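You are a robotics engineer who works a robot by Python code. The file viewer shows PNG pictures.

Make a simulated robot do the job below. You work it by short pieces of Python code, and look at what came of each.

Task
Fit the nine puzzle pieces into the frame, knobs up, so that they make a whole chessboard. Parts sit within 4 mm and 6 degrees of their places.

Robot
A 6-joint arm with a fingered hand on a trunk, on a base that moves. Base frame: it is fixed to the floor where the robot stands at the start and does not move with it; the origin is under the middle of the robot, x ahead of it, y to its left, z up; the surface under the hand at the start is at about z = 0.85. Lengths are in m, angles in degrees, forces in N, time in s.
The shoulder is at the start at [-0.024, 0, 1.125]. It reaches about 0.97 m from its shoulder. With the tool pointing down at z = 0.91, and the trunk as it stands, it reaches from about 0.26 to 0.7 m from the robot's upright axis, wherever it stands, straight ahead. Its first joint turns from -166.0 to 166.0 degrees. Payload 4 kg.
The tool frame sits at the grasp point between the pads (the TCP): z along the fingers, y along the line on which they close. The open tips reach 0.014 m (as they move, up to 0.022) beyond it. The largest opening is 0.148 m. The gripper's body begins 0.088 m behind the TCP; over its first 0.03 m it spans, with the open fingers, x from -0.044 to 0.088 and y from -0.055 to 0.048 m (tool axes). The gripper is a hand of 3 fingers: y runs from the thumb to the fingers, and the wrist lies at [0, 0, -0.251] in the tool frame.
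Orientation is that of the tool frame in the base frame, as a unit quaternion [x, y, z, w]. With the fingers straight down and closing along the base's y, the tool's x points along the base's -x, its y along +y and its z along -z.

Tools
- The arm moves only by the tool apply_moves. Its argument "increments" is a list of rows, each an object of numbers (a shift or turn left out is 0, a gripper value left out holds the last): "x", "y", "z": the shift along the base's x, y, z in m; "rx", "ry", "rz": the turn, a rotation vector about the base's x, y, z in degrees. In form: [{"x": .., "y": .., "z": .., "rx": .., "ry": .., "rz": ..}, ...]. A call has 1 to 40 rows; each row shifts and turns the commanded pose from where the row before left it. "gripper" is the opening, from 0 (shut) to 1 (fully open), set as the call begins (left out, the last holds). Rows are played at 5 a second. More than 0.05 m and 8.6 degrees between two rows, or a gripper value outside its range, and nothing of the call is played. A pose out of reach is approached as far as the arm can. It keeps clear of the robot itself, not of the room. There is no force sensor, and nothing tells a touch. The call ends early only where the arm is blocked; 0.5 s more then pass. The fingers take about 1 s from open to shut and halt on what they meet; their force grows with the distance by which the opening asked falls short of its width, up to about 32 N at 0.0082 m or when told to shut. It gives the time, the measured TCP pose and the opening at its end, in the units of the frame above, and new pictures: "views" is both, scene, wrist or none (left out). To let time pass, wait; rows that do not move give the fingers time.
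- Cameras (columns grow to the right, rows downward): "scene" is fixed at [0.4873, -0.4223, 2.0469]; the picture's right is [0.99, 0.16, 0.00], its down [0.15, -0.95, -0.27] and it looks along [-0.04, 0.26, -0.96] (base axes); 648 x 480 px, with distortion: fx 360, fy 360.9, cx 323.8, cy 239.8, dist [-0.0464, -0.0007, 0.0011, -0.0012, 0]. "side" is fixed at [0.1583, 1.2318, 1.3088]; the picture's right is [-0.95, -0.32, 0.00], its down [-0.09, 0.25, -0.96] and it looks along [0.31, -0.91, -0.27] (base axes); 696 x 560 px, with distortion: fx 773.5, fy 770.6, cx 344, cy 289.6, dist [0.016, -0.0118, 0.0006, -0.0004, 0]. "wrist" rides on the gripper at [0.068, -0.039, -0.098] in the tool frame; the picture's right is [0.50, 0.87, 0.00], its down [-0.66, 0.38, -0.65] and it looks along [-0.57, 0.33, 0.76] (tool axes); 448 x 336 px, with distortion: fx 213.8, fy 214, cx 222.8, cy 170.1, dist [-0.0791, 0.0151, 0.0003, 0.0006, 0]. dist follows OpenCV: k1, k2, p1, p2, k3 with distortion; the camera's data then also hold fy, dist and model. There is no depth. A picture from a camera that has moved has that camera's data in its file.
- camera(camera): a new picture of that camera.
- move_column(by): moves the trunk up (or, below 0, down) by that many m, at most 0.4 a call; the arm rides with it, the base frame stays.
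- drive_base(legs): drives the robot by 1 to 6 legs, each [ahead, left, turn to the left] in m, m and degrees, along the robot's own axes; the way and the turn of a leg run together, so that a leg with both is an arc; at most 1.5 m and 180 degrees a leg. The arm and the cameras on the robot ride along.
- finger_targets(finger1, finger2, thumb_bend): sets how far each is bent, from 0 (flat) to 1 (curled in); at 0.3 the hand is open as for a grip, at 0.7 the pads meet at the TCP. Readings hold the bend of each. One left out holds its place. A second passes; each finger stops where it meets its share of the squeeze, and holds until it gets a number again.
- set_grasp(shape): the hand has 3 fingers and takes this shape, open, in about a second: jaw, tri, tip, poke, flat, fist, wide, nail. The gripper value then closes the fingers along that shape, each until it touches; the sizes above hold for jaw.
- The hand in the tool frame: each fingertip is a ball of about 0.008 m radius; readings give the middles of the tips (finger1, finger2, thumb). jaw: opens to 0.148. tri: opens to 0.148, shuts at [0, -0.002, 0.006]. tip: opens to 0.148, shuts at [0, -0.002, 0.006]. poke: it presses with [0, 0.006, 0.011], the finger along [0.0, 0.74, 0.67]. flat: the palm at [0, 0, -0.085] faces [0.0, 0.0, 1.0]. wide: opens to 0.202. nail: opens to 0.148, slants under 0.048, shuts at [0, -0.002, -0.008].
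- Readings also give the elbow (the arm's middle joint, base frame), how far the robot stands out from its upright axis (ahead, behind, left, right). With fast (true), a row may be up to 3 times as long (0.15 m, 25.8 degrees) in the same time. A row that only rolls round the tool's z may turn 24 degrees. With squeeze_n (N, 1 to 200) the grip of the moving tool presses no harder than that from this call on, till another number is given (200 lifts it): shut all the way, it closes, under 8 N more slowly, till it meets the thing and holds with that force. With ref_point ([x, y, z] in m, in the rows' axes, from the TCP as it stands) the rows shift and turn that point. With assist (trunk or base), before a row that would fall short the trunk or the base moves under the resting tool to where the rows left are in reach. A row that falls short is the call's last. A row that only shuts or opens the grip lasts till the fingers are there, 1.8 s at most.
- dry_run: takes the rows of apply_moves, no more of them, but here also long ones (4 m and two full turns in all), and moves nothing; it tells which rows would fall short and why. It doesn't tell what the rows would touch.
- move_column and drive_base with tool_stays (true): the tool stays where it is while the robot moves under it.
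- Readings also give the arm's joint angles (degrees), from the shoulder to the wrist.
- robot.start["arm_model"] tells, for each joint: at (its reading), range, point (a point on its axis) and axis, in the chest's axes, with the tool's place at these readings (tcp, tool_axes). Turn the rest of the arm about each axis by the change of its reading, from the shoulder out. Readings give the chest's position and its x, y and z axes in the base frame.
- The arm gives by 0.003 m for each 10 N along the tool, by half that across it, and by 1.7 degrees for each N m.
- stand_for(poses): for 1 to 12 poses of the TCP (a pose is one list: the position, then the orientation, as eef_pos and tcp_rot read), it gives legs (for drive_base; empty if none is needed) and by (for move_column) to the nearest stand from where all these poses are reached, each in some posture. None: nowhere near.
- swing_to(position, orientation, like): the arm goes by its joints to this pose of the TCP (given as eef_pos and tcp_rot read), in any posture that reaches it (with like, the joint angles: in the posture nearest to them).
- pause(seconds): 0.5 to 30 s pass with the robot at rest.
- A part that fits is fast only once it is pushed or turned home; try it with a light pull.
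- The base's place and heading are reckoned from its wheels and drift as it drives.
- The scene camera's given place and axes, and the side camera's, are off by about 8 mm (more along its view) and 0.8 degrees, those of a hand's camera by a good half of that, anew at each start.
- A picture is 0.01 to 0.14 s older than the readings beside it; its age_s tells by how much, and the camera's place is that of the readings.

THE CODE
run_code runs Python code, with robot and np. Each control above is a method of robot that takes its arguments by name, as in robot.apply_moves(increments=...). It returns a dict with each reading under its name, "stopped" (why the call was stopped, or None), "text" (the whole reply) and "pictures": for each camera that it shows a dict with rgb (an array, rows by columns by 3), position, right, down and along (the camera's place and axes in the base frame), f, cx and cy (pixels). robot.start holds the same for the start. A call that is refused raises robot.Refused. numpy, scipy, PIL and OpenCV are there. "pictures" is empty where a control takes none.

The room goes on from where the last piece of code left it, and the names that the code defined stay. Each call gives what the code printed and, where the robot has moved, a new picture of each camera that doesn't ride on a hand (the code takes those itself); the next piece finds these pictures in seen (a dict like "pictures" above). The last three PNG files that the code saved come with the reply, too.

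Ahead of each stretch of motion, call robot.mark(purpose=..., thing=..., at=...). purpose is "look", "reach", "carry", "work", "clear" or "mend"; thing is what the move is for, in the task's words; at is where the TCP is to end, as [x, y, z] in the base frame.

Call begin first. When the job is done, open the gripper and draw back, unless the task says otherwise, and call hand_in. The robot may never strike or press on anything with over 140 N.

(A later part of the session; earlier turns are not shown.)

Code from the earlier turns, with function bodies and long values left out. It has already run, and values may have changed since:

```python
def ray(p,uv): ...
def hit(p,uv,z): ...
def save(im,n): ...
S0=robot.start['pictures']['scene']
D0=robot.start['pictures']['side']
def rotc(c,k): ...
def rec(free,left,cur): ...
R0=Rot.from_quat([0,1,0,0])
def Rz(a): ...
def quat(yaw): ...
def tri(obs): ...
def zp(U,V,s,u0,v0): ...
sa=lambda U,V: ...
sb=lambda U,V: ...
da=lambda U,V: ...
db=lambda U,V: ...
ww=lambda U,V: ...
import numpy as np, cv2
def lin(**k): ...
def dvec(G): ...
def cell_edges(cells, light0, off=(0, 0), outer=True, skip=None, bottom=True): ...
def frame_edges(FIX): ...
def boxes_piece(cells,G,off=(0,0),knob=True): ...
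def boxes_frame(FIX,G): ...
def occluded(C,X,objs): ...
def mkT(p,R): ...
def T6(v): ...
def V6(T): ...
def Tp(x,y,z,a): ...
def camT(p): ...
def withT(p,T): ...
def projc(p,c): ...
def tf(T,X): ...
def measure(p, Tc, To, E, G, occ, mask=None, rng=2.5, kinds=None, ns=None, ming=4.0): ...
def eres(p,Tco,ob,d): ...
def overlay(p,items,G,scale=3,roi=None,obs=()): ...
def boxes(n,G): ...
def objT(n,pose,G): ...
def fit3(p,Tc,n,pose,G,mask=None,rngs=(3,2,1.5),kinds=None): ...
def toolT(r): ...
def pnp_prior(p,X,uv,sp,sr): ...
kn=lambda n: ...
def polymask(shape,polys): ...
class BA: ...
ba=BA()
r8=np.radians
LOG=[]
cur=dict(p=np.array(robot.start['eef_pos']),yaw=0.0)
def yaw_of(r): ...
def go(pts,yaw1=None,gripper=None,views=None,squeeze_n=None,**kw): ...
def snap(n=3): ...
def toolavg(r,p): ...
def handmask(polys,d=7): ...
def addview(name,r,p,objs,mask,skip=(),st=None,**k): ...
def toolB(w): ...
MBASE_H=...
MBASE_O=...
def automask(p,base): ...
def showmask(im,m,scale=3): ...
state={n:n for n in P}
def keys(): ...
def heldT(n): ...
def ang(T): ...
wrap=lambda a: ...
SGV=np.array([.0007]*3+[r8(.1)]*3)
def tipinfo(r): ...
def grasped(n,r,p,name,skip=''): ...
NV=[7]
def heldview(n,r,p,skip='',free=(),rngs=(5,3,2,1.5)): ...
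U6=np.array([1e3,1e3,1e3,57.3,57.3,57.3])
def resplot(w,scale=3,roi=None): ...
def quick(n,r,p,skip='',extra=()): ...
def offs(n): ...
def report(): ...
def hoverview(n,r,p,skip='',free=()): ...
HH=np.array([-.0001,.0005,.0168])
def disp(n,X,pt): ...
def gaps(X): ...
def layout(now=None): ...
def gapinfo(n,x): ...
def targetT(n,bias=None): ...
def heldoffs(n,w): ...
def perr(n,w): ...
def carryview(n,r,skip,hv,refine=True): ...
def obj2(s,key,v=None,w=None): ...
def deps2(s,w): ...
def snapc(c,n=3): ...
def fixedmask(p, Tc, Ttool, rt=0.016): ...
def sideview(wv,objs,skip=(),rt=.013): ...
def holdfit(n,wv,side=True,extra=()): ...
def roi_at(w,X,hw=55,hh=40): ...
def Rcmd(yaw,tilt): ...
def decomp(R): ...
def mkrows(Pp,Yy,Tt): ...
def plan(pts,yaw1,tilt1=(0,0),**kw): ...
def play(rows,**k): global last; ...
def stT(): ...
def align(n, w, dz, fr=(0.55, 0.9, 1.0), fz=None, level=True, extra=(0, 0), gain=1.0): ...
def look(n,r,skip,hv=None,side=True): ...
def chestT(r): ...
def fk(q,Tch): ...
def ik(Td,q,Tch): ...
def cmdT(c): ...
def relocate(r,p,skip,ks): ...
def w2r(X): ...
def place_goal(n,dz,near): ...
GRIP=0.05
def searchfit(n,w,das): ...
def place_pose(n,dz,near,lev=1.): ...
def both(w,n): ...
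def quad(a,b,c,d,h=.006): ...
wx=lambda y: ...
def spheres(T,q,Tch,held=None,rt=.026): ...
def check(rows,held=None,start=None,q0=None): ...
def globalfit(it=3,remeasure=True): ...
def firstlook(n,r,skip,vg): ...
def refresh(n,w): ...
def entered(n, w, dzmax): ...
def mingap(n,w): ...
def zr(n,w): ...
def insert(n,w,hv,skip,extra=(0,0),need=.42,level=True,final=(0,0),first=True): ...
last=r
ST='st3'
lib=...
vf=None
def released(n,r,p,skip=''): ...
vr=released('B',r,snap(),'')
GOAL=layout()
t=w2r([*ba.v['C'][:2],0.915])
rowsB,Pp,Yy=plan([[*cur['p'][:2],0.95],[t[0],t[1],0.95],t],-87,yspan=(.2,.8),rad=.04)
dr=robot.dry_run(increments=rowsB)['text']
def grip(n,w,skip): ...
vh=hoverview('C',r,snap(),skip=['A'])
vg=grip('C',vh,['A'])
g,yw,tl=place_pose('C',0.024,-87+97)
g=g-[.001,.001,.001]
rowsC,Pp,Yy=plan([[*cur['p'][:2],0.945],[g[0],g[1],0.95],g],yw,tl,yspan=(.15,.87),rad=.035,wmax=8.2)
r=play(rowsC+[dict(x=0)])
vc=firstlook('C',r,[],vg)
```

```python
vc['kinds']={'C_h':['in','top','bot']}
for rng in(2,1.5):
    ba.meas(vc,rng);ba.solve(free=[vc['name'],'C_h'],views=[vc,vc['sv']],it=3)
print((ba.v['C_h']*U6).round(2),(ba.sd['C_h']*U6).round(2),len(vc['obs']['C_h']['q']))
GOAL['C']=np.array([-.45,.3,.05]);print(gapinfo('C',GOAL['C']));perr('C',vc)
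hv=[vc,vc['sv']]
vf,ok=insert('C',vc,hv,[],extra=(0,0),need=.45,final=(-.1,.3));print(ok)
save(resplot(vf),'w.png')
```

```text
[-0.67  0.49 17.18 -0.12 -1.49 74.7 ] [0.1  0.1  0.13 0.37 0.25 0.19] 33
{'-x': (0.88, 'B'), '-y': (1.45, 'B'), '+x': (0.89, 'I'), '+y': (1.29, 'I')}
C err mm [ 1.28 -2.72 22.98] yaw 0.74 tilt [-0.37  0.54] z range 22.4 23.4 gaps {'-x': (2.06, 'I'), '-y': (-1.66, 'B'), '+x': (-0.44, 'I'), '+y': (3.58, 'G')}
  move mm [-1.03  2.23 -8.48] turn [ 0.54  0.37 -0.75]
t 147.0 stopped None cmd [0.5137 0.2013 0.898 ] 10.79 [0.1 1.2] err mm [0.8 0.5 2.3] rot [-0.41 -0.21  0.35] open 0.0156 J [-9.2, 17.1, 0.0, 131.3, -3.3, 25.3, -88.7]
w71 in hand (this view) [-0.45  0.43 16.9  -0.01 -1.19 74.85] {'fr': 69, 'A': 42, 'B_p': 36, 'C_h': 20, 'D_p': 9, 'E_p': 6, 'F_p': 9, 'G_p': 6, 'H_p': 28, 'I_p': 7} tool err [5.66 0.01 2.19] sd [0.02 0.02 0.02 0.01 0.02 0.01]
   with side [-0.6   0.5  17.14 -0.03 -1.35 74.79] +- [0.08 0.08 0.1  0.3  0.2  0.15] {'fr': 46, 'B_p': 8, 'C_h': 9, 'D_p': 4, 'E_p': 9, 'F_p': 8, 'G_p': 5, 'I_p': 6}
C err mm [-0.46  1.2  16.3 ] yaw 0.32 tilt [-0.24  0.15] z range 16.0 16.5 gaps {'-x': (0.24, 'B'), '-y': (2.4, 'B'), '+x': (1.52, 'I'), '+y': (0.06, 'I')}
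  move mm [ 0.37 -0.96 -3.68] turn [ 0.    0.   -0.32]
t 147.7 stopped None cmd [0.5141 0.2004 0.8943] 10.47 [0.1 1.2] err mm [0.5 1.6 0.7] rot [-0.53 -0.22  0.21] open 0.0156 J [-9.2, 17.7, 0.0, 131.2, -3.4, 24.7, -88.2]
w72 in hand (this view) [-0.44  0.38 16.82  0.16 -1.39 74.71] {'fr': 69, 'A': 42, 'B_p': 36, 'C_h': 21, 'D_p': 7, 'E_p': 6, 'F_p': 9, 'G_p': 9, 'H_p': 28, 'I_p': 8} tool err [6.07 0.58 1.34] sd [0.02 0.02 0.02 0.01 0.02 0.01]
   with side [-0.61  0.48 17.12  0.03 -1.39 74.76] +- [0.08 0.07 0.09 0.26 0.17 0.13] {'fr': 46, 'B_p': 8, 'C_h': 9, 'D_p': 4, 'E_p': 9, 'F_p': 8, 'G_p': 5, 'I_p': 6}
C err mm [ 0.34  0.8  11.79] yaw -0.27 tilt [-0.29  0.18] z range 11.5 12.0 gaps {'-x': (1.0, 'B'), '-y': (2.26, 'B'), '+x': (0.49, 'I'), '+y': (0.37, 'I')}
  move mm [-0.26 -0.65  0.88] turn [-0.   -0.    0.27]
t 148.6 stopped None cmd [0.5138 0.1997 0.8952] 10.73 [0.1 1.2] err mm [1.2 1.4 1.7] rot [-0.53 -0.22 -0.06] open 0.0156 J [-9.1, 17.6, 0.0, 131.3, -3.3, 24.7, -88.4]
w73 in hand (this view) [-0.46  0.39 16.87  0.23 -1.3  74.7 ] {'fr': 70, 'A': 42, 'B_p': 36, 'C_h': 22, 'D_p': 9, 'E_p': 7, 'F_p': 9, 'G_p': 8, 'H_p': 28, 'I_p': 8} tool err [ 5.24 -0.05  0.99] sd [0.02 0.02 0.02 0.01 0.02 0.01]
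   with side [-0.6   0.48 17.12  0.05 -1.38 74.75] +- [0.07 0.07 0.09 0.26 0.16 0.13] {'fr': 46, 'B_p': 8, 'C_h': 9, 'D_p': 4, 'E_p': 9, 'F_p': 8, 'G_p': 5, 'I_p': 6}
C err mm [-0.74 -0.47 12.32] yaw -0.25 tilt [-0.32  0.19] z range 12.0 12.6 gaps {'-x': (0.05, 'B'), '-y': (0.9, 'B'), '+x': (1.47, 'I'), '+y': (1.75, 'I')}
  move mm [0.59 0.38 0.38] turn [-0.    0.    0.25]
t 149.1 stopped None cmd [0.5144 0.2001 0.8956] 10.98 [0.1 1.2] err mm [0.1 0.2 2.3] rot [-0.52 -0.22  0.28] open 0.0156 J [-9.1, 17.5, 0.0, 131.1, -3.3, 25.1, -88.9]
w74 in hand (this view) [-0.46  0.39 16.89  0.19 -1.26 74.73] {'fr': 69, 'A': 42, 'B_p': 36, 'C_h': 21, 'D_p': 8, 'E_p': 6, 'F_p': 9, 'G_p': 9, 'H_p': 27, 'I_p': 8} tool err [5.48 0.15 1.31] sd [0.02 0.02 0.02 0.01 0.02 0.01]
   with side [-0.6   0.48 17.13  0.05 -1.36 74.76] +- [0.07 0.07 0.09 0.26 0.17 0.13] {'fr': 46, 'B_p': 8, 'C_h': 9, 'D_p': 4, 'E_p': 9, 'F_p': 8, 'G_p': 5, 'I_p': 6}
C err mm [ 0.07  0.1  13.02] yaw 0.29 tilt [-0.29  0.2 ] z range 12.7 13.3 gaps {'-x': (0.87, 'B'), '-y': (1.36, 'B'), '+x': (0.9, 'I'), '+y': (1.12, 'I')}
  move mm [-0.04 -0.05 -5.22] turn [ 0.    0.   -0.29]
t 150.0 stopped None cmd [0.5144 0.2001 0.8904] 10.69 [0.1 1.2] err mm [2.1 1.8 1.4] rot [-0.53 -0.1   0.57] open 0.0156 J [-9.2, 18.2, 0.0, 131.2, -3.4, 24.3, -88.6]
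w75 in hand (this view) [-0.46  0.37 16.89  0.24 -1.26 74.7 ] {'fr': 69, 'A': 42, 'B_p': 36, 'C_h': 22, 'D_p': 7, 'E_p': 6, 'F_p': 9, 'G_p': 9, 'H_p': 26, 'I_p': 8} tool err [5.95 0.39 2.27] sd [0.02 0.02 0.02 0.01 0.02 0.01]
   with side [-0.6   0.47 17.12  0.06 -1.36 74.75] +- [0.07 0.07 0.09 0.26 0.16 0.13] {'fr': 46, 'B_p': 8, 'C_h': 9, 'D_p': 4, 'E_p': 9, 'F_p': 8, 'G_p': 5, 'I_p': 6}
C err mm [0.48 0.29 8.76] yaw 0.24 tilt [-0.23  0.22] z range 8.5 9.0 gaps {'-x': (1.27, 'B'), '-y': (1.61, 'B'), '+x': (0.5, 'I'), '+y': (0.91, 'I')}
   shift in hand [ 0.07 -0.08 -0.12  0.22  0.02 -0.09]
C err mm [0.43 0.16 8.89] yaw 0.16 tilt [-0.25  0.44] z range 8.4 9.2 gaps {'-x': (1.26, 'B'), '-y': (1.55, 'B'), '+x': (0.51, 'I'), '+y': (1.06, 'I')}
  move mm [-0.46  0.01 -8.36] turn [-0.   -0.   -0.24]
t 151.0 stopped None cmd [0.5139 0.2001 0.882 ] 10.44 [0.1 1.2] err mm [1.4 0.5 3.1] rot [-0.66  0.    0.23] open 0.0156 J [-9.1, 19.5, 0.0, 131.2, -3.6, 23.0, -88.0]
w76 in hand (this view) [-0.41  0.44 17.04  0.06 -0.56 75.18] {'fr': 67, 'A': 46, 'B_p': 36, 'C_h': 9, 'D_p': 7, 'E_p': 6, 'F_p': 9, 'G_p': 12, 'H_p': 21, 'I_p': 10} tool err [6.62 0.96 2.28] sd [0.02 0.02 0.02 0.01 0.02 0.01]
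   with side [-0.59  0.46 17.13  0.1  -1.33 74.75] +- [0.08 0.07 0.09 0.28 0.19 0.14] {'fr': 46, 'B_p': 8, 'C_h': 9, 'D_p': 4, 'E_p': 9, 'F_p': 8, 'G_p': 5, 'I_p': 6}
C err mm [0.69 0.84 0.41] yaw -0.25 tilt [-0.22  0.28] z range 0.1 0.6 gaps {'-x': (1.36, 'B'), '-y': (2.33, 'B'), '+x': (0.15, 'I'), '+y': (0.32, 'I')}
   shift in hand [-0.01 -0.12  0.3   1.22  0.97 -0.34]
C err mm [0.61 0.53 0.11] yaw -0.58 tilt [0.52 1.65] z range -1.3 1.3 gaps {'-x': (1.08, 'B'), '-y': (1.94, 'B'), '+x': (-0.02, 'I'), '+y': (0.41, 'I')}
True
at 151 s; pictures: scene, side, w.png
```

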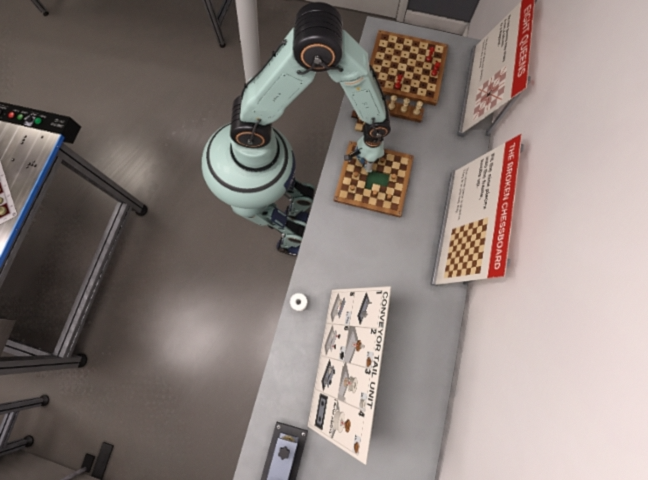

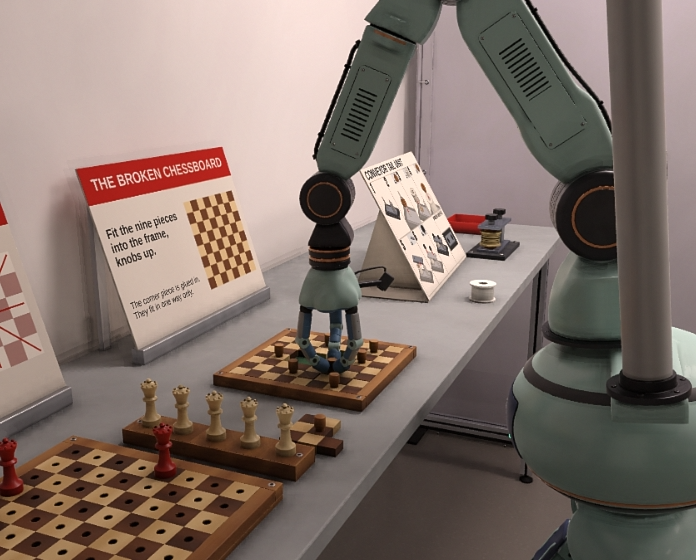

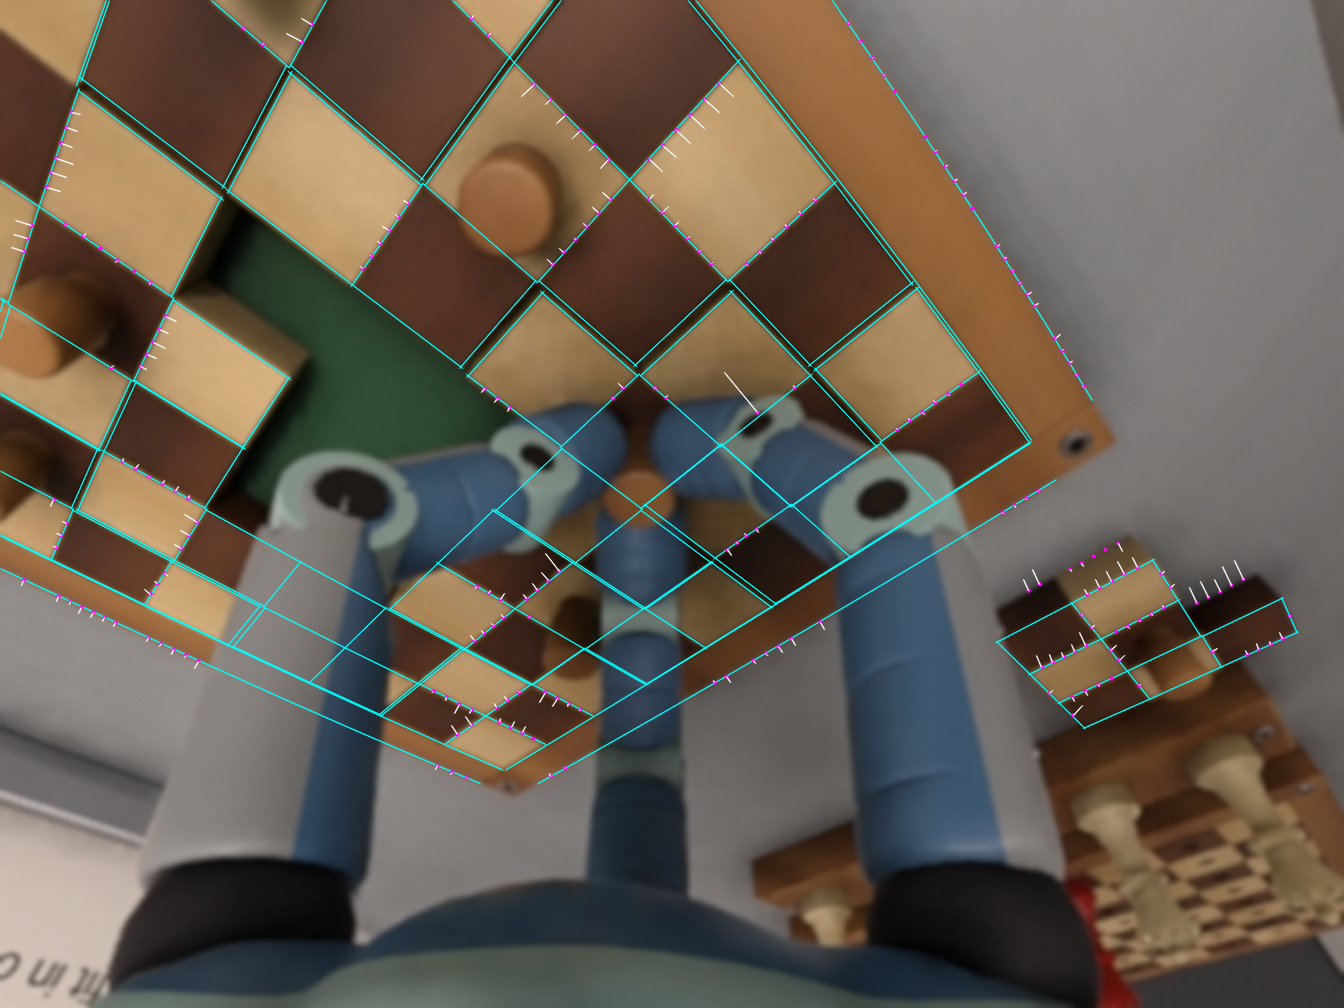

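```python
r=align('C',vf,0.0003,fr=(.6,1),fz=(.5,1),level=False,extra=(-.2,.6))
robot.mark(purpose='clear',thing='puzzle piece (fork)',at=[float(cur['p'][0]),float(cur['p'][1]),0.94])
r=play([dict(x=0)],gripper=0.19)
vr=released('C',r,snap(),'');report()
save(resplot(vr),'b.png')
GOAL=layout();print(GOAL['A'].round(2),gapinfo('A',GOAL['A']))
Dc=withT(D0,ba.cam(ba.views[1]));Sc=withT(S0,ba.cam(ba.views[0]))
Q=[tri([(Sc,sa(*a)),(Dc,da(*b))]) for a,b in(((410,14),(420,708)),((486,28),(277,684)),((562,44),(138,659)))];print(Q)
t=w2r([*ba.v['A'][:2],0.915])
rowsB,Pp,Yy=plan([[*cur['p'][:2],0.955],[t[0]+.005,t[1]-.03,0.96],[t[0],t[1],0.945],t],-120,yspan=(.08,.78),rad=.035,wmax=8.3)
check(rowsB);dr=robot.dry_run(increments=rowsB)['text'];print(dr)
check([dict(x=0)],start=dict(p=t-[0,0,.034],yaw=-120,tilt=np.zeros(2)))
```

```text
move mm [-0.89 -0.24 -0.11] turn [-0.    0.    0.25]
t 151.7 stopped None cmd [0.513  0.1998 0.8819] 10.7 [0.1 1.2] err mm [1.2 2.2 2.5] rot [-0.65 -0.11 -0.02] open 0.0153 J [-9.2, 19.4, 0.0, 131.4, -3.7, 22.8, -87.9]
t 152.6 stopped None cmd [0.513  0.1998 0.8819] 10.7 [0.1 1.2] err mm [0.8 2.1 2.2] rot [-0.66 -0.   -0.02] open 0.0294 J [-9.1, 19.4, 0.0, 131.5, -3.6, 22.8, -88.0]
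{'B': [-0.33, -0.19, 0.01], 'C': [-1.13, 0.66, 0.16], 'D': [0.38, -0.48, -0.04], 'E': [-0.47, -0.29, -0.08], 'F': [0.23, 0.08, 0.07], 'G': [0.33, 0.8, -0.03], 'H': [0.92, 0.0, -0.26], 'I': [-0.53, 0.64, -0.05]}
[-0.04  0.42  0.16] {'+y': (1.25, 'G'), '-x': (1.26, 'B'), '-y': (1.14, 'H'), '+x': (1.28, 'F')}
[(array([0.4855, 0.4624, 0.9256]), [array([ 0.1, -0. ]), array([0.2, 0. ])]), (array([0.5324, 0.4604, 0.9257]), [array([ 0., -0.]), array([0., 0.])]), (array([0.5796, 0.4573, 0.9258]), [array([ 0.1, -0. ]), array([0.2, 0.1])])]
20 rows {'queens': (0.029, 'finger', 19)} J3 min 126.4 J6 -90.0 76.0
every row is in reach
fingertips at the last pose, as now bent (base frame): [[0.487, 0.393, 0.912], [0.47, 0.361, 0.912], [0.451, 0.393, 0.912]]
1 rows {'queens': (0.025, 'finger', 0)} J3 min 127.1 J6 78.0 78.0
at 153 s; pictures: scene, side, b.png
```

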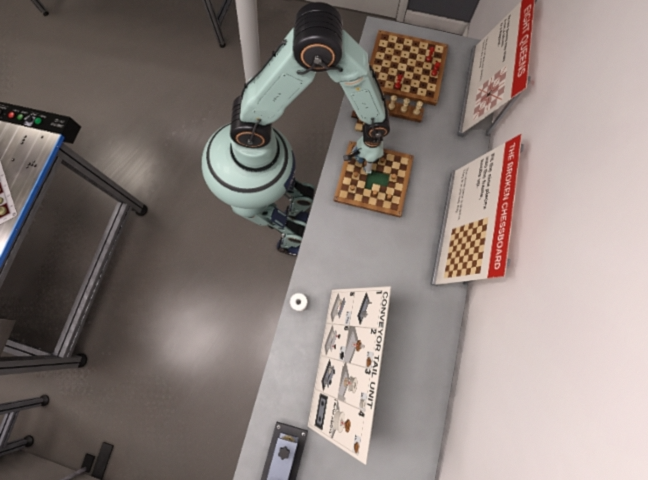

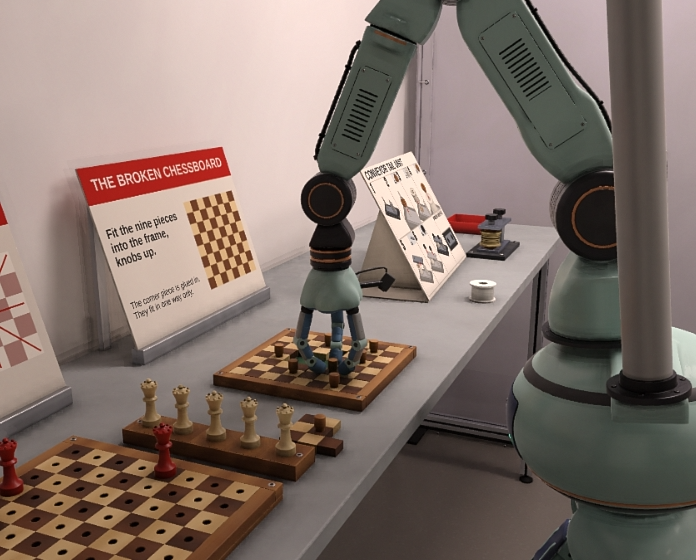

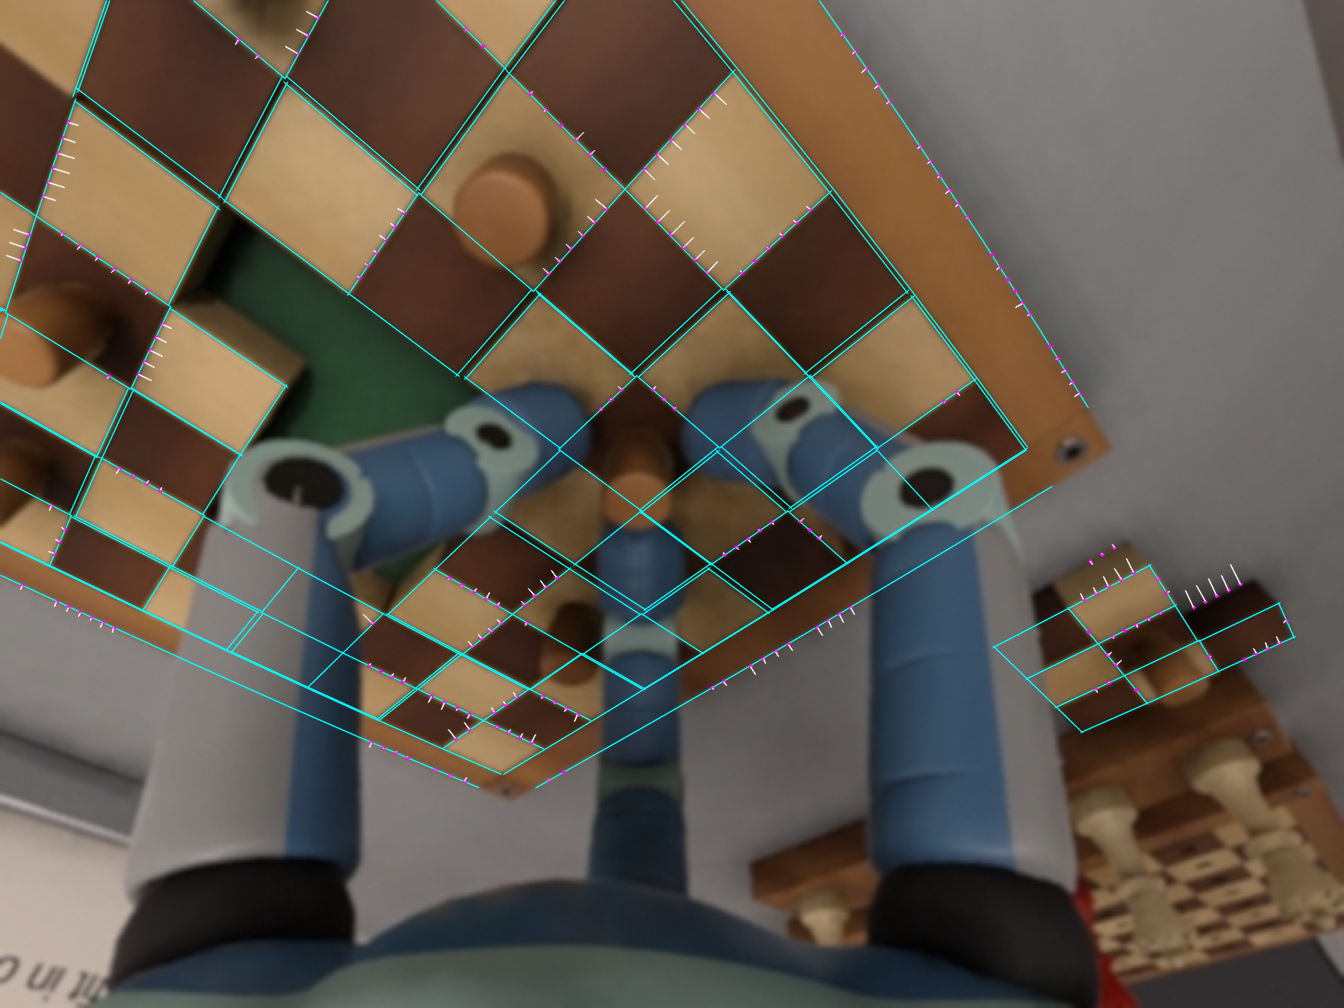

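```python
robot.mark(purpose='reach',thing='puzzle piece (last) by its knob',at=[float(t[0]),float(t[1]),0.881])
r=play(rowsB+[dict(x=0)])
vh=hoverview('A',r,snap(),skip=[])
print(len(vh['obs']['A']['q']))
save(resplot(vh),'w.png')
```

```text
t 157.0 stopped None cmd [0.4676 0.381  0.9151] -120.0 [-0.  0.] err mm [3.4 0.9 0. ] rot [0.18 0.37 0.36] open 0.0274 J [-37.4, 18.8, 0.0, 125.9, -8.5, 29.7, 74.6]
w78 A pose change [-0.05 -0.02  0.05] knob-tool [ -3.19  -0.79 -55.31] tool err [8.67 1.39 0.91] n {'fr': 32, 'A': 77, 'B_p': 3, 'C_p': 5, 'G_p': 2, 'H_p': 8, 'I_p': 5} res 1.06
77
at 157 s; pictures: scene, side, w.png
```

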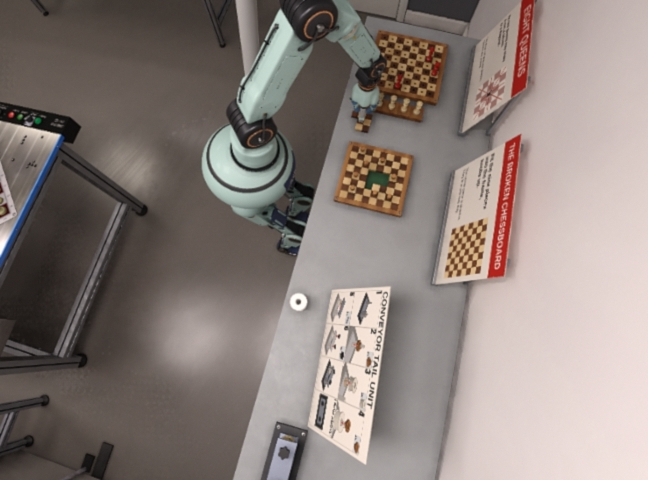

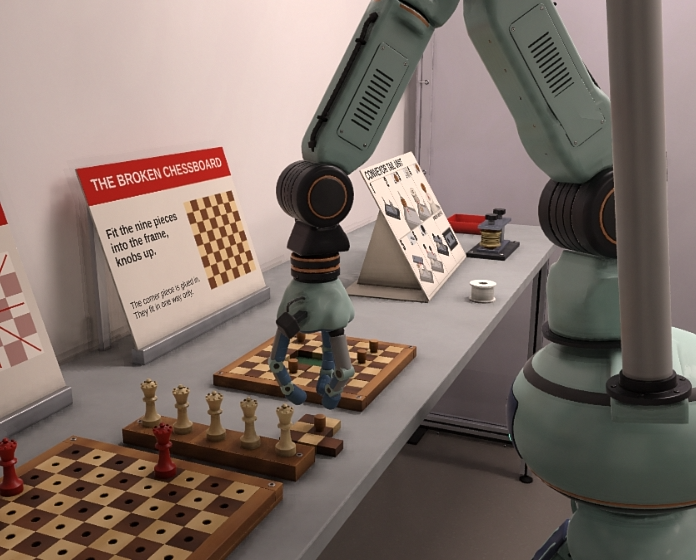

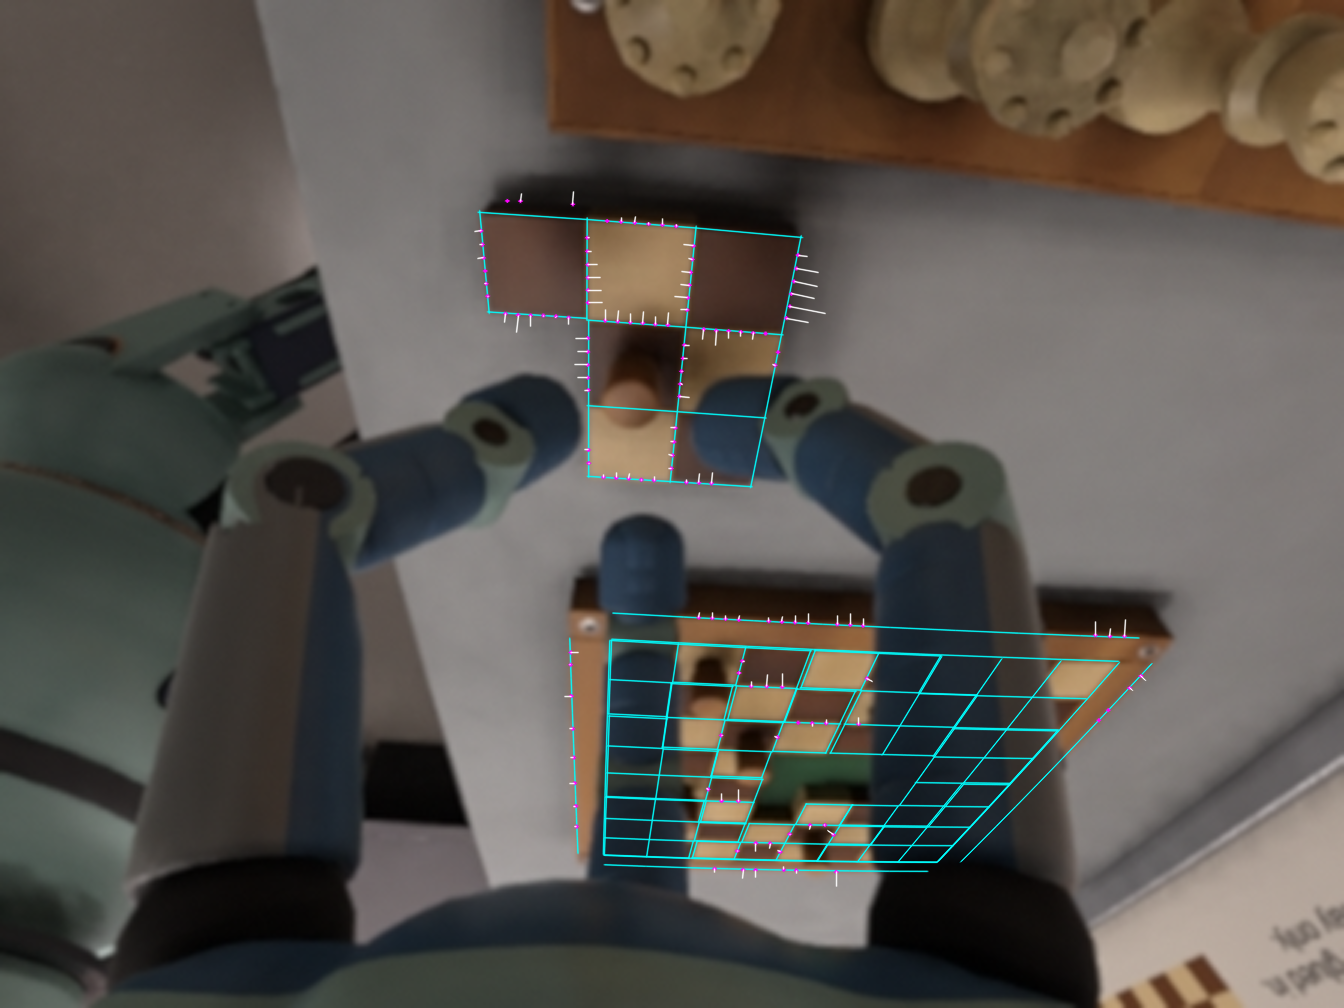

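```python
for c_,r_ in LOG[-16:]:
    print(c_['p'].round(4),round(c_['yaw'],1),((np.array(r_['eef_pos'])-c_['p'])*1e3).round(1),r_['joint angles'],r_.get('chest',None) if 'chest' in r_ else '')
print(last['text'])
print(HH, (ba.v[ST]*1).round(4))
```

```text
[0.4853 0.1476 0.8815] -91.6 [1.9 1.2 3. ] [-0.3, 16.9, 0.0, 136.9, 1.6, 20.3, 0.7] 
[0.4849 0.1473 0.8806] -91.6 [1.2 0.7 1.4] [-0.2, 17.2, 0.0, 136.9, 1.7, 20.0, 0.5] 
[0.4849 0.1473 0.8806] -91.6 [1.  0.9 1.6] [-0.2, 17.2, 0.0, 136.9, 1.6, 20.0, 0.6] 
[0.7389 0.0703 0.9151] -87.0 [2.6 1.  0.8] [7.6, 38.9, 0.0, 82.8, 1.4, 51.3, -11.2] 
[0.7369 0.0693 0.8793] -87.0 [ 1.5  0.4 -0.1] [7.6, 42.0, 0.0, 83.6, 1.5, 47.4, -11.4] 
[0.7369 0.0693 0.8793] -87.0 [1.7 0.4 0. ] [7.6, 42.0, 0.0, 83.6, 1.5, 47.3, -11.4] 
[0.5147 0.1991 0.9065] 11.5 [ 1.1 -1.7  0.1] [-9.0, 16.1, 0.0, 130.9, -4.3, 26.7, -88.7] 
[0.5137 0.2013 0.898 ] 10.8 [0.8 0.5 2.3] [-9.2, 17.1, 0.0, 131.3, -3.3, 25.3, -88.7] 
[0.5141 0.2004 0.8943] 10.5 [0.5 1.6 0.7] [-9.2, 17.7, 0.0, 131.2, -3.4, 24.7, -88.2] 
[0.5138 0.1997 0.8952] 10.7 [1.2 1.4 1.7] [-9.1, 17.6, 0.0, 131.3, -3.3, 24.7, -88.4] 
[0.5144 0.2001 0.8956] 11.0 [0.1 0.2 2.3] [-9.1, 17.5, 0.0, 131.1, -3.3, 25.1, -88.9] 
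[0.5144 0.2001 0.8904] 10.7 [2.1 1.8 1.4] [-9.2, 18.2, 0.0, 131.2, -3.4, 24.3, -88.6] 
[0.5139 0.2001 0.882 ] 10.4 [1.4 0.5 3.1] [-9.1, 19.5, 0.0, 131.2, -3.6, 23.0, -88.0] 
[0.513  0.1998 0.8819] 10.7 [1.2 2.2 2.5] [-9.2, 19.4, 0.0, 131.4, -3.7, 22.8, -87.9] 
[0.513  0.1998 0.8819] 10.7 [0.8 2.1 2.2] [-9.1, 19.4, 0.0, 131.5, -3.6, 22.8, -88.0] 
[0.4676 0.381  0.9151] -120.0 [3.4 0.9 0. ] [-37.4, 18.8, 0.0, 125.9, -8.5, 29.7, 74.6] 
time: 157.0
eef_pos: [0.471, 0.3819, 0.9151]
tcp_rot: [0.865, 0.503, -0.002, -0.003]
opening: 0.0274
shape: jaw
bend: [0.63, 0.63, 0.63]
fingertips: [[0.0185, 0.0112, 0.0049], [-0.0199, 0.0111, 0.0058], [0.0005, -0.0218, 0.0058]]
joint angles: [-37.4, 18.8, 0.0, 125.9, -8.5, 29.7, 74.6]
elbow: [0.3275, 0.2397, 1.4492]
joints allow a turn about the tool's z of: [90.0, -240.0]
trunk travel left (down, up): [-0.275, 0.042]
robot x, y, heading: [0.1818, 0.1423, 0.3]
stands out: [0.352, 0.278, 0.355, 0.26]
chest position: [0.1287, 0.1438, 1.1293]
chest axes: [[0.9912, 0.005, -0.1323], [-0.0051, 1.0, -0.0001], [0.1323, 0.0008, 0.9912]]
[-0.0001  0.0005  0.0168] [ 0.0033  0.0034 -0.0001 -0.0059]
at 157 s; pictures: none, as the robot has not moved
```

```python
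vg=grip('A',vh,[])
save(resplot(vg),'w.png')
```

```text
t 157.9 stopped None cmd [0.4641 0.3806 0.8793] -120.0 [ 0. -0.] err mm [3.9 0.3 1.5] rot [0.44 0.39 0.36] open 0.0274 J [-37.2, 23.3, 0.0, 127.0, -10.2, 24.1, 76.3]
t 159.2 stopped None cmd [0.4641 0.3806 0.8793] -120.0 [ 0. -0.] err mm [4.2 0.4 1.7] rot [0.34 0.33 0.36] open 0.0132 J [-37.2, 23.3, 0.0, 127.0, -10.2, 24.0, 76.3]
tips r [10.7 13.1 13.1] centre [-1.4 -0.8] R 12.3 [0.69, 0.68, 0.66]
w79 in hand [ -1.8   -0.25  18.77   1.22  -0.57 111.48] +- [0.07 0.05 0.12 0.18 0.19 0.1 ] turn by grip -4.12 {'fr': 36, 'A_h': 48, 'B_p': 4, 'C_p': 3, 'H_p': 2, 'I_p': 5}
at 159 s; pictures: scene, side, w.png
```

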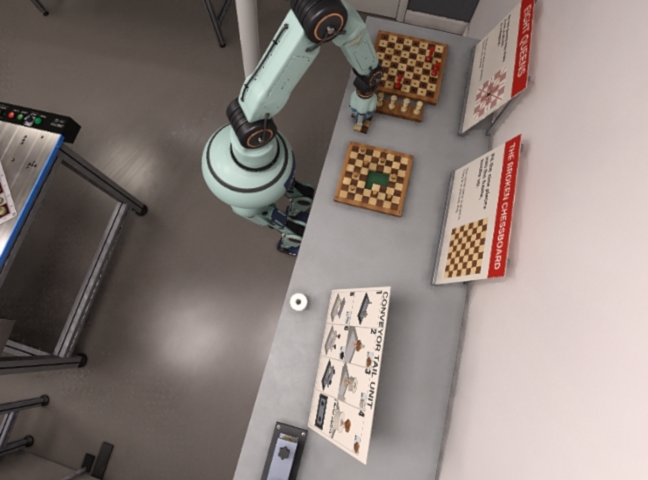

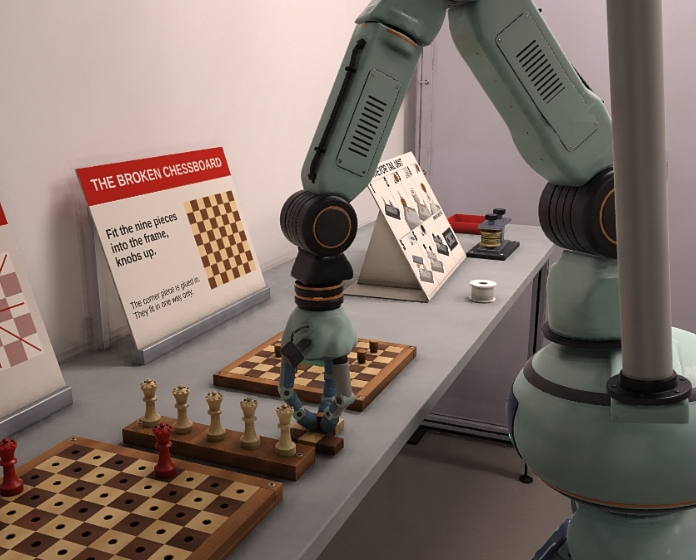

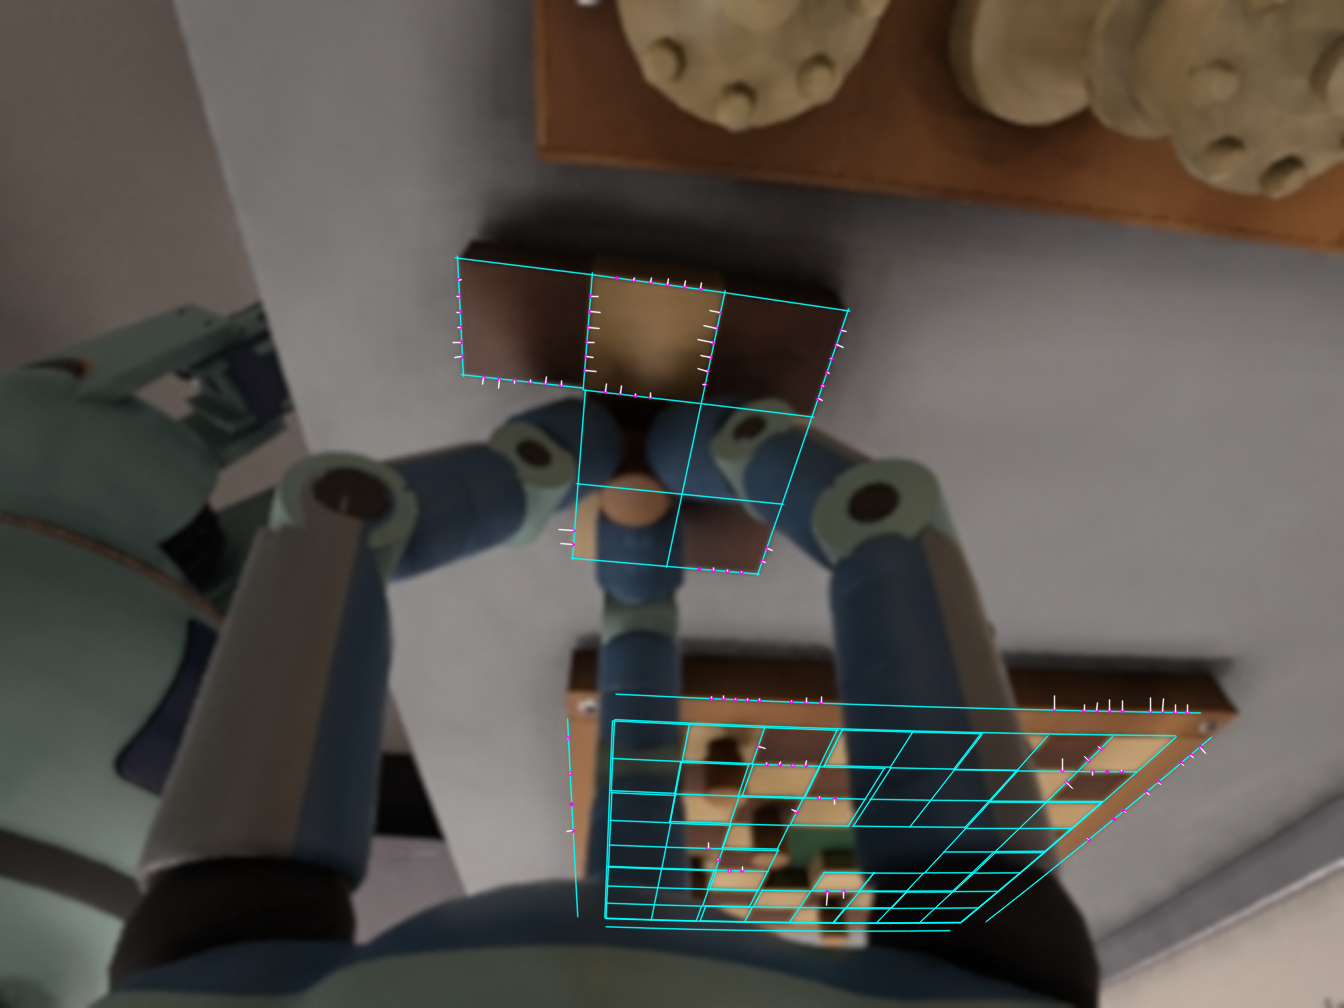

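```python
for k in 'BCDEFGHI': 
    if k+'_h' in ba.v: print(k,(ba.v[k+'_h']*U6).round(2))
g,yw,tl=place_pose('A',0.024,-120+90)
print(g,yw,tl)
rowsC,_,_=plan([[*cur['p'][:2],0.95],[g[0],g[1],0.95],g],yw,tl,yspan=(.25,.87),rad=.035,wmax=8.2)
print(len(rowsC))
for r_ in rowsC: print({k:round(v,4) for k,v in r_.items()})
print(check(rowsC,'A'))
print(robot.dry_run(increments=rowsC)['text'])
```

```text
B [ 0.76 -0.73 16.17 -1.71 -0.83 -2.77]
C [-0.59  0.46 17.13  0.1  -1.33 74.75]
D [ -0.42   0.6   17.09   0.43   0.36 103.59]
E [ -0.26   0.43  17.56  -2.31   0.59 132.05]
F [-0.57  0.58 16.91  0.37  0.03 74.01]
G [-0.01  0.89 18.41 -0.98  0.44  9.57]
H [-0.07  0.47 18.76 -0.66 -0.76 75.56]
I [ -0.7    2.28  16.74   2.45   0.71 123.97]
[0.5623817  0.14512566 0.90960507] -25.6545412875669 [ 1.34479474 -0.01513769]
17
{'x': 0.0, 'y': 0.0, 'z': 0.0129, 'rx': 0.0, 'ry': 0.0, 'rz': 0.0}
{'x': 0.0001, 'y': -0.0002, 'z': 0.0263, 'rx': 0.0, 'ry': 0.0, 'rz': 0.0}
{'x': 0.0076, 'y': -0.0182, 'z': 0.0293, 'rx': 0.0, 'ry': 0.0, 'rz': 0.0}
{'x': 0.0088, 'y': -0.0211, 'z': 0.0022, 'rx': 0.0948, 'ry': -0.0064, 'rz': 6.3959}
{'x': 0.0071, 'y': -0.017, 'z': 0.0, 'rx': 0.1577, 'ry': -0.0266, 'rz': 8.1801}
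{'x': 0.0071, 'y': -0.017, 'z': 0.0, 'rx': 0.1574, 'ry': -0.0492, 'rz': 8.18}
{'x': 0.0071, 'y': -0.017, 'z': 0.0, 'rx': 0.1572, 'ry': -0.0718, 'rz': 8.1799}
{'x': 0.0071, 'y': -0.017, 'z': 0.0, 'rx': 0.1569, 'ry': -0.0944, 'rz': 8.1796}
{'x': 0.0071, 'y': -0.017, 'z': 0.0, 'rx': 0.1566, 'ry': -0.117, 'rz': 8.1794}
{'x': 0.0071, 'y': -0.017, 'z': 0.0, 'rx': 0.1564, 'ry': -0.1396, 'rz': 8.179}
{'x': 0.0071, 'y': -0.017, 'z': 0.0, 'rx': 0.1561, 'ry': -0.1621, 'rz': 8.1786}
{'x': 0.0071, 'y': -0.017, 'z': 0.0, 'rx': 0.1401, 'ry': -0.1834, 'rz': 8.1781}
{'x': 0.0071, 'y': -0.017, 'z': 0.0, 'rx': -0.0022, 'ry': -0.192, 'rz': 8.1779}
{'x': 0.0071, 'y': -0.017, 'z': -0.0003, 'rx': -0.0022, 'ry': -0.192, 'rz': 8.1779}
{'x': 0.0081, 'y': -0.0193, 'z': -0.006, 'rx': -0.0016, 'ry': -0.1443, 'rz': 6.1463}
{'x': 0.0027, 'y': -0.0064, 'z': -0.0228, 'rx': 0.0, 'ry': 0.0, 'rz': 0.0}
{'x': 0.0, 'y': 0.0, 'z': -0.0114, 'rx': 0.0, 'ry': 0.0, 'rz': 0.0}
17 rows {'queens': (0.026, 'piece', 0)} J3 min 123.8 J6 -68.0 78.0
[  0.93853372  18.99542592 124.11361454   2.99381626  29.31693683
 -67.59395758]
every row is in reach
fingertips at the last pose, as now bent (base frame): [[0.559, 0.156, 0.906], [0.578, 0.147, 0.906], [0.559, 0.135, 0.906]]
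at 159 s; pictures: scene, side
```

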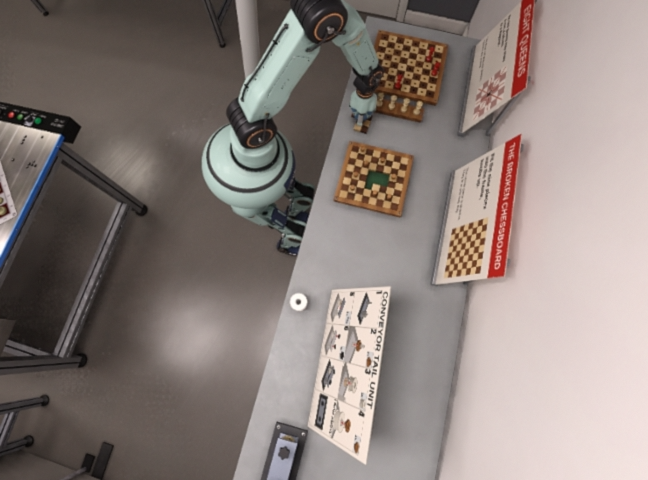

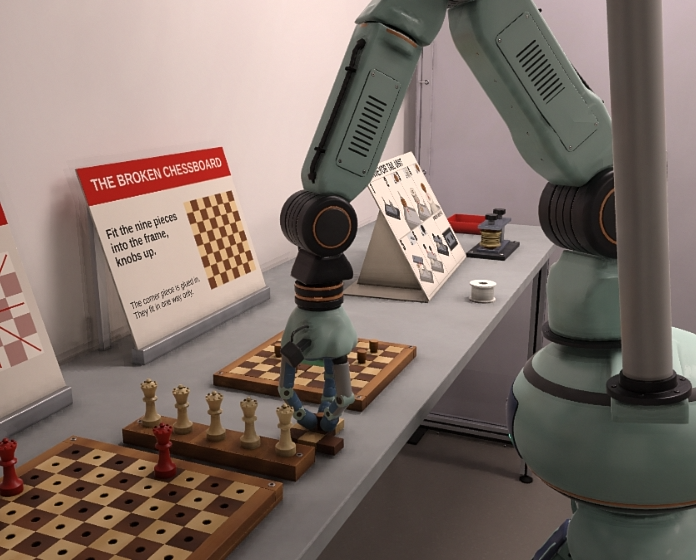

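```python
prev=None
for c_,r_ in LOG:
    if r_['opening']<0.02 and (prev is None or prev['opening']>0.02):
        print('GRIP',r_['time'],r_['opening'],r_['bend'],np.round(np.array(r_['fingertips'])*1e3,1).tolist())
        show=2
    elif 'show' in globals() and show>0 and r_['opening']<0.02:
        print('    ',r_['time'],r_['opening'],r_['bend'],np.round(np.array(r_['fingertips'])*1e3,1).tolist());show-=1
    prev=r_
```

```text
GRIP 6.1 0.0093 [0.66, 0.68, 0.68] [[13.5, 7.4, 5.1], [-11.0, 6.4, 5.4], [0.2, -9.7, 5.6]]
     10.1 0.0 [0.7, 0.7, 0.7] [[5.5, 4.8, 5.7], [-6.5, 4.3, 6.6], [0.0, -4.5, 6.0]]
GRIP 14.5 0.0129 [0.68, 0.68, 0.67] [[11.1, 5.9, 5.3], [-10.3, 5.5, 5.1], [0.1, -12.0, 4.1]]
     15.6 0.0129 [0.68, 0.68, 0.67] [[11.1, 5.9, 5.3], [-10.3, 5.5, 5.1], [0.1, -12.0, 4.1]]
     19.1 0.0128 [0.68, 0.68, 0.67] [[11.1, 5.9, 5.3], [-10.3, 5.5, 5.1], [0.1, -12.0, 4.1]]
GRIP 30.5 0.0147 [0.69, 0.68, 0.67] [[10.9, 6.2, 4.0], [-10.3, 5.4, 3.9], [-0.4, -10.0, 3.5]]
     35.6 0.0141 [0.69, 0.68, 0.67] [[10.4, 5.5, 4.2], [-11.7, 6.3, 4.3], [-0.4, -10.0, 3.5]]
     36.6 0.0141 [0.69, 0.68, 0.67] [[10.4, 5.5, 4.2], [-11.7, 6.3, 4.3], [-0.4, -10.0, 3.5]]
GRIP 50.6 0.0143 [0.69, 0.69, 0.66] [[10.1, 6.3, 3.8], [-9.7, 6.3, 3.9], [0.4, -11.9, 3.9]]
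     53.4 0.0143 [0.69, 0.69, 0.66] [[10.1, 6.3, 3.8], [-9.7, 6.3, 3.9], [0.4, -11.9, 3.9]]
     54.7 0.0144 [0.69, 0.69, 0.66] [[10.1, 6.3, 3.8], [-9.7, 6.3, 3.9], [0.4, -11.9, 3.9]]
GRIP 62.7 0.0132 [0.69, 0.68, 0.67] [[9.6, 5.9, 5.2], [-10.8, 5.7, 5.3], [0.1, -12.3, 3.2]]
     68.5 0.0132 [0.69, 0.68, 0.67] [[9.6, 5.9, 5.2], [-10.8, 5.7, 5.3], [0.1, -12.3, 3.2]]
     69.4 0.0132 [0.69, 0.68, 0.67] [[9.6, 5.9, 5.2], [-10.8, 5.7, 5.3], [0.1, -12.3, 3.2]]
GRIP 82.4 0.0161 [0.69, 0.69, 0.66] [[10.4, 6.0, 3.8], [-9.7, 6.4, 3.9], [0.0, -11.5, 3.7]]
     88.2 0.0161 [0.69, 0.69, 0.66] [[10.4, 6.0, 3.8], [-9.7, 6.4, 3.9], [0.0, -11.5, 3.7]]
     89.3 0.0161 [0.69, 0.69, 0.66] [[10.4, 6.0, 3.8], [-9.7, 6.4, 3.9], [0.0, -11.5, 3.7]]
GRIP 99.0 0.0132 [0.68, 0.69, 0.67] [[12.5, 5.5, 4.6], [-10.3, 6.9, 3.7], [-0.6, -10.4, 5.0]]
     103.8 0.0131 [0.69, 0.69, 0.67] [[10.8, 5.9, 4.0], [-11.1, 6.0, 5.1], [0.1, -11.4, 4.4]]
     104.7 0.0131 [0.69, 0.69, 0.67] [[8.9, 5.8, 4.7], [-11.1, 6.0, 5.1], [0.1, -11.4, 4.4]]
GRIP 125.6 0.0147 [0.67, 0.69, 0.66] [[11.4, 7.3, 4.9], [-9.9, 6.5, 4.9], [0.5, -14.0, 4.8]]
     127.1 0.014 [0.68, 0.69, 0.66] [[10.4, 5.2, 5.1], [-10.6, 4.9, 4.4], [-0.1, -12.8, 4.9]]
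     132.0 0.0141 [0.68, 0.7, 0.66] [[10.4, 5.2, 5.1], [-8.7, 5.5, 3.5], [-0.1, -12.8, 4.9]]
GRIP 142.3 0.0156 [0.69, 0.69, 0.66] [[10.6, 5.5, 4.1], [-10.8, 6.0, 2.5], [-0.3, -12.0, 3.7]]
     146.1 0.0156 [0.69, 0.69, 0.66] [[10.6, 5.5, 4.1], [-10.2, 6.0, 2.6], [-0.2, -11.2, 4.3]]
     147.0 0.0156 [0.69, 0.69, 0.66] [[10.6, 5.5, 4.1], [-10.2, 6.0, 2.6], [-0.2, -11.2, 4.3]]
GRIP 159.2 0.0132 [0.69, 0.68, 0.66] [[8.9, 6.0, 4.7], [-11.8, 5.7, 5.0], [-0.9, -13.1, 4.7]]
at 159 s; pictures: none, as the robot has not moved
```

```python
robot.mark(purpose='carry',thing='puzzle piece (last) into the frame',at=[float(g[0]),float(g[1]),float(g[2]-0.024)])
r=play(rowsC+[dict(x=0)]);tipinfo(r)
vc=firstlook('A',r,[],vg); refresh('A',vc); both(vc,'A')
```

```text
t 163.1 stopped None cmd [0.5624 0.1451 0.9096] -25.65 [ 1.3 -0. ] err mm [-0.1  1.9  1.9] rot [-0.3   0.48  0.12] open 0.0129 J [0.5, 19.1, 0.0, 123.5, 2.2, 30.2, -66.6]
tips r [ 9.6 12.9 13.1] centre [-2.  -1.2] R 11.9 [0.69, 0.68, 0.66]
w80 in hand [ -1.74   0.04  18.46  -0.13  -1.71 111.55] at grip [ -1.8   -0.25  18.77   1.22  -0.57 111.48] {'fr': 71, 'A_h': 38, 'B_p': 16, 'C_p': 26, 'D_p': 5, 'E_p': 8, 'F_p': 2, 'G_p': 9, 'H_p': 29, 'I_p': 19} view [-0.9  -0.57  0.29  0.06  0.   -0.07] sd [0.03 0.03 0.03 0.02 0.03 0.01]
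   grip picture residual 0.47 dropped
   with side [ -1.65  -0.06  18.28   0.18  -1.64 111.4 ] +- [0.07 0.09 0.11 0.27 0.22 0.21] {'fr': 49, 'A_h': 17, 'B_p': 11, 'C_p': 5, 'D_p': 4, 'E_p': 9, 'F_p': 5, 'G_p': 5, 'H_p': 2, 'I_p': 6}
A err mm [ 0.66  1.06 25.64] yaw 0.03 tilt [-0.96 -0.1 ] z range 24.9 26.4 gaps {'+y': (0.13, 'G'), '-x': (1.82, 'B'), '-y': (2.22, 'H'), '+x': (0.7, 'F')}
{'B': [-0.34, -0.18, -0.06], 'C': [-1.18, 0.68, -0.05], 'D': [0.39, -0.49, -0.07], 'E': [-0.48, -0.32, -0.1], 'F': [0.21, 0.08, 0.03], 'G': [0.33, 0.78, -0.03], 'H': [0.96, 0.06, -0.35], 'I': [-0.52, 0.65, -0.05]}
goal [-0.07  0.43  0.12] {'+y': (1.24, 'C'), '-x': (1.23, 'B'), '-y': (1.06, 'H'), '+x': (1.27, 'F')}
A err mm [ 0.68  1.07 25.65] yaw 0.07 tilt [-0.95 -0.1 ] z range 24.9 26.4 gaps {'+y': (0.08, 'G'), '-x': (1.81, 'B'), '-y': (2.13, 'H'), '+x': (0.66, 'F')}
at 163 s; pictures: scene, side, w.png, a.png
```

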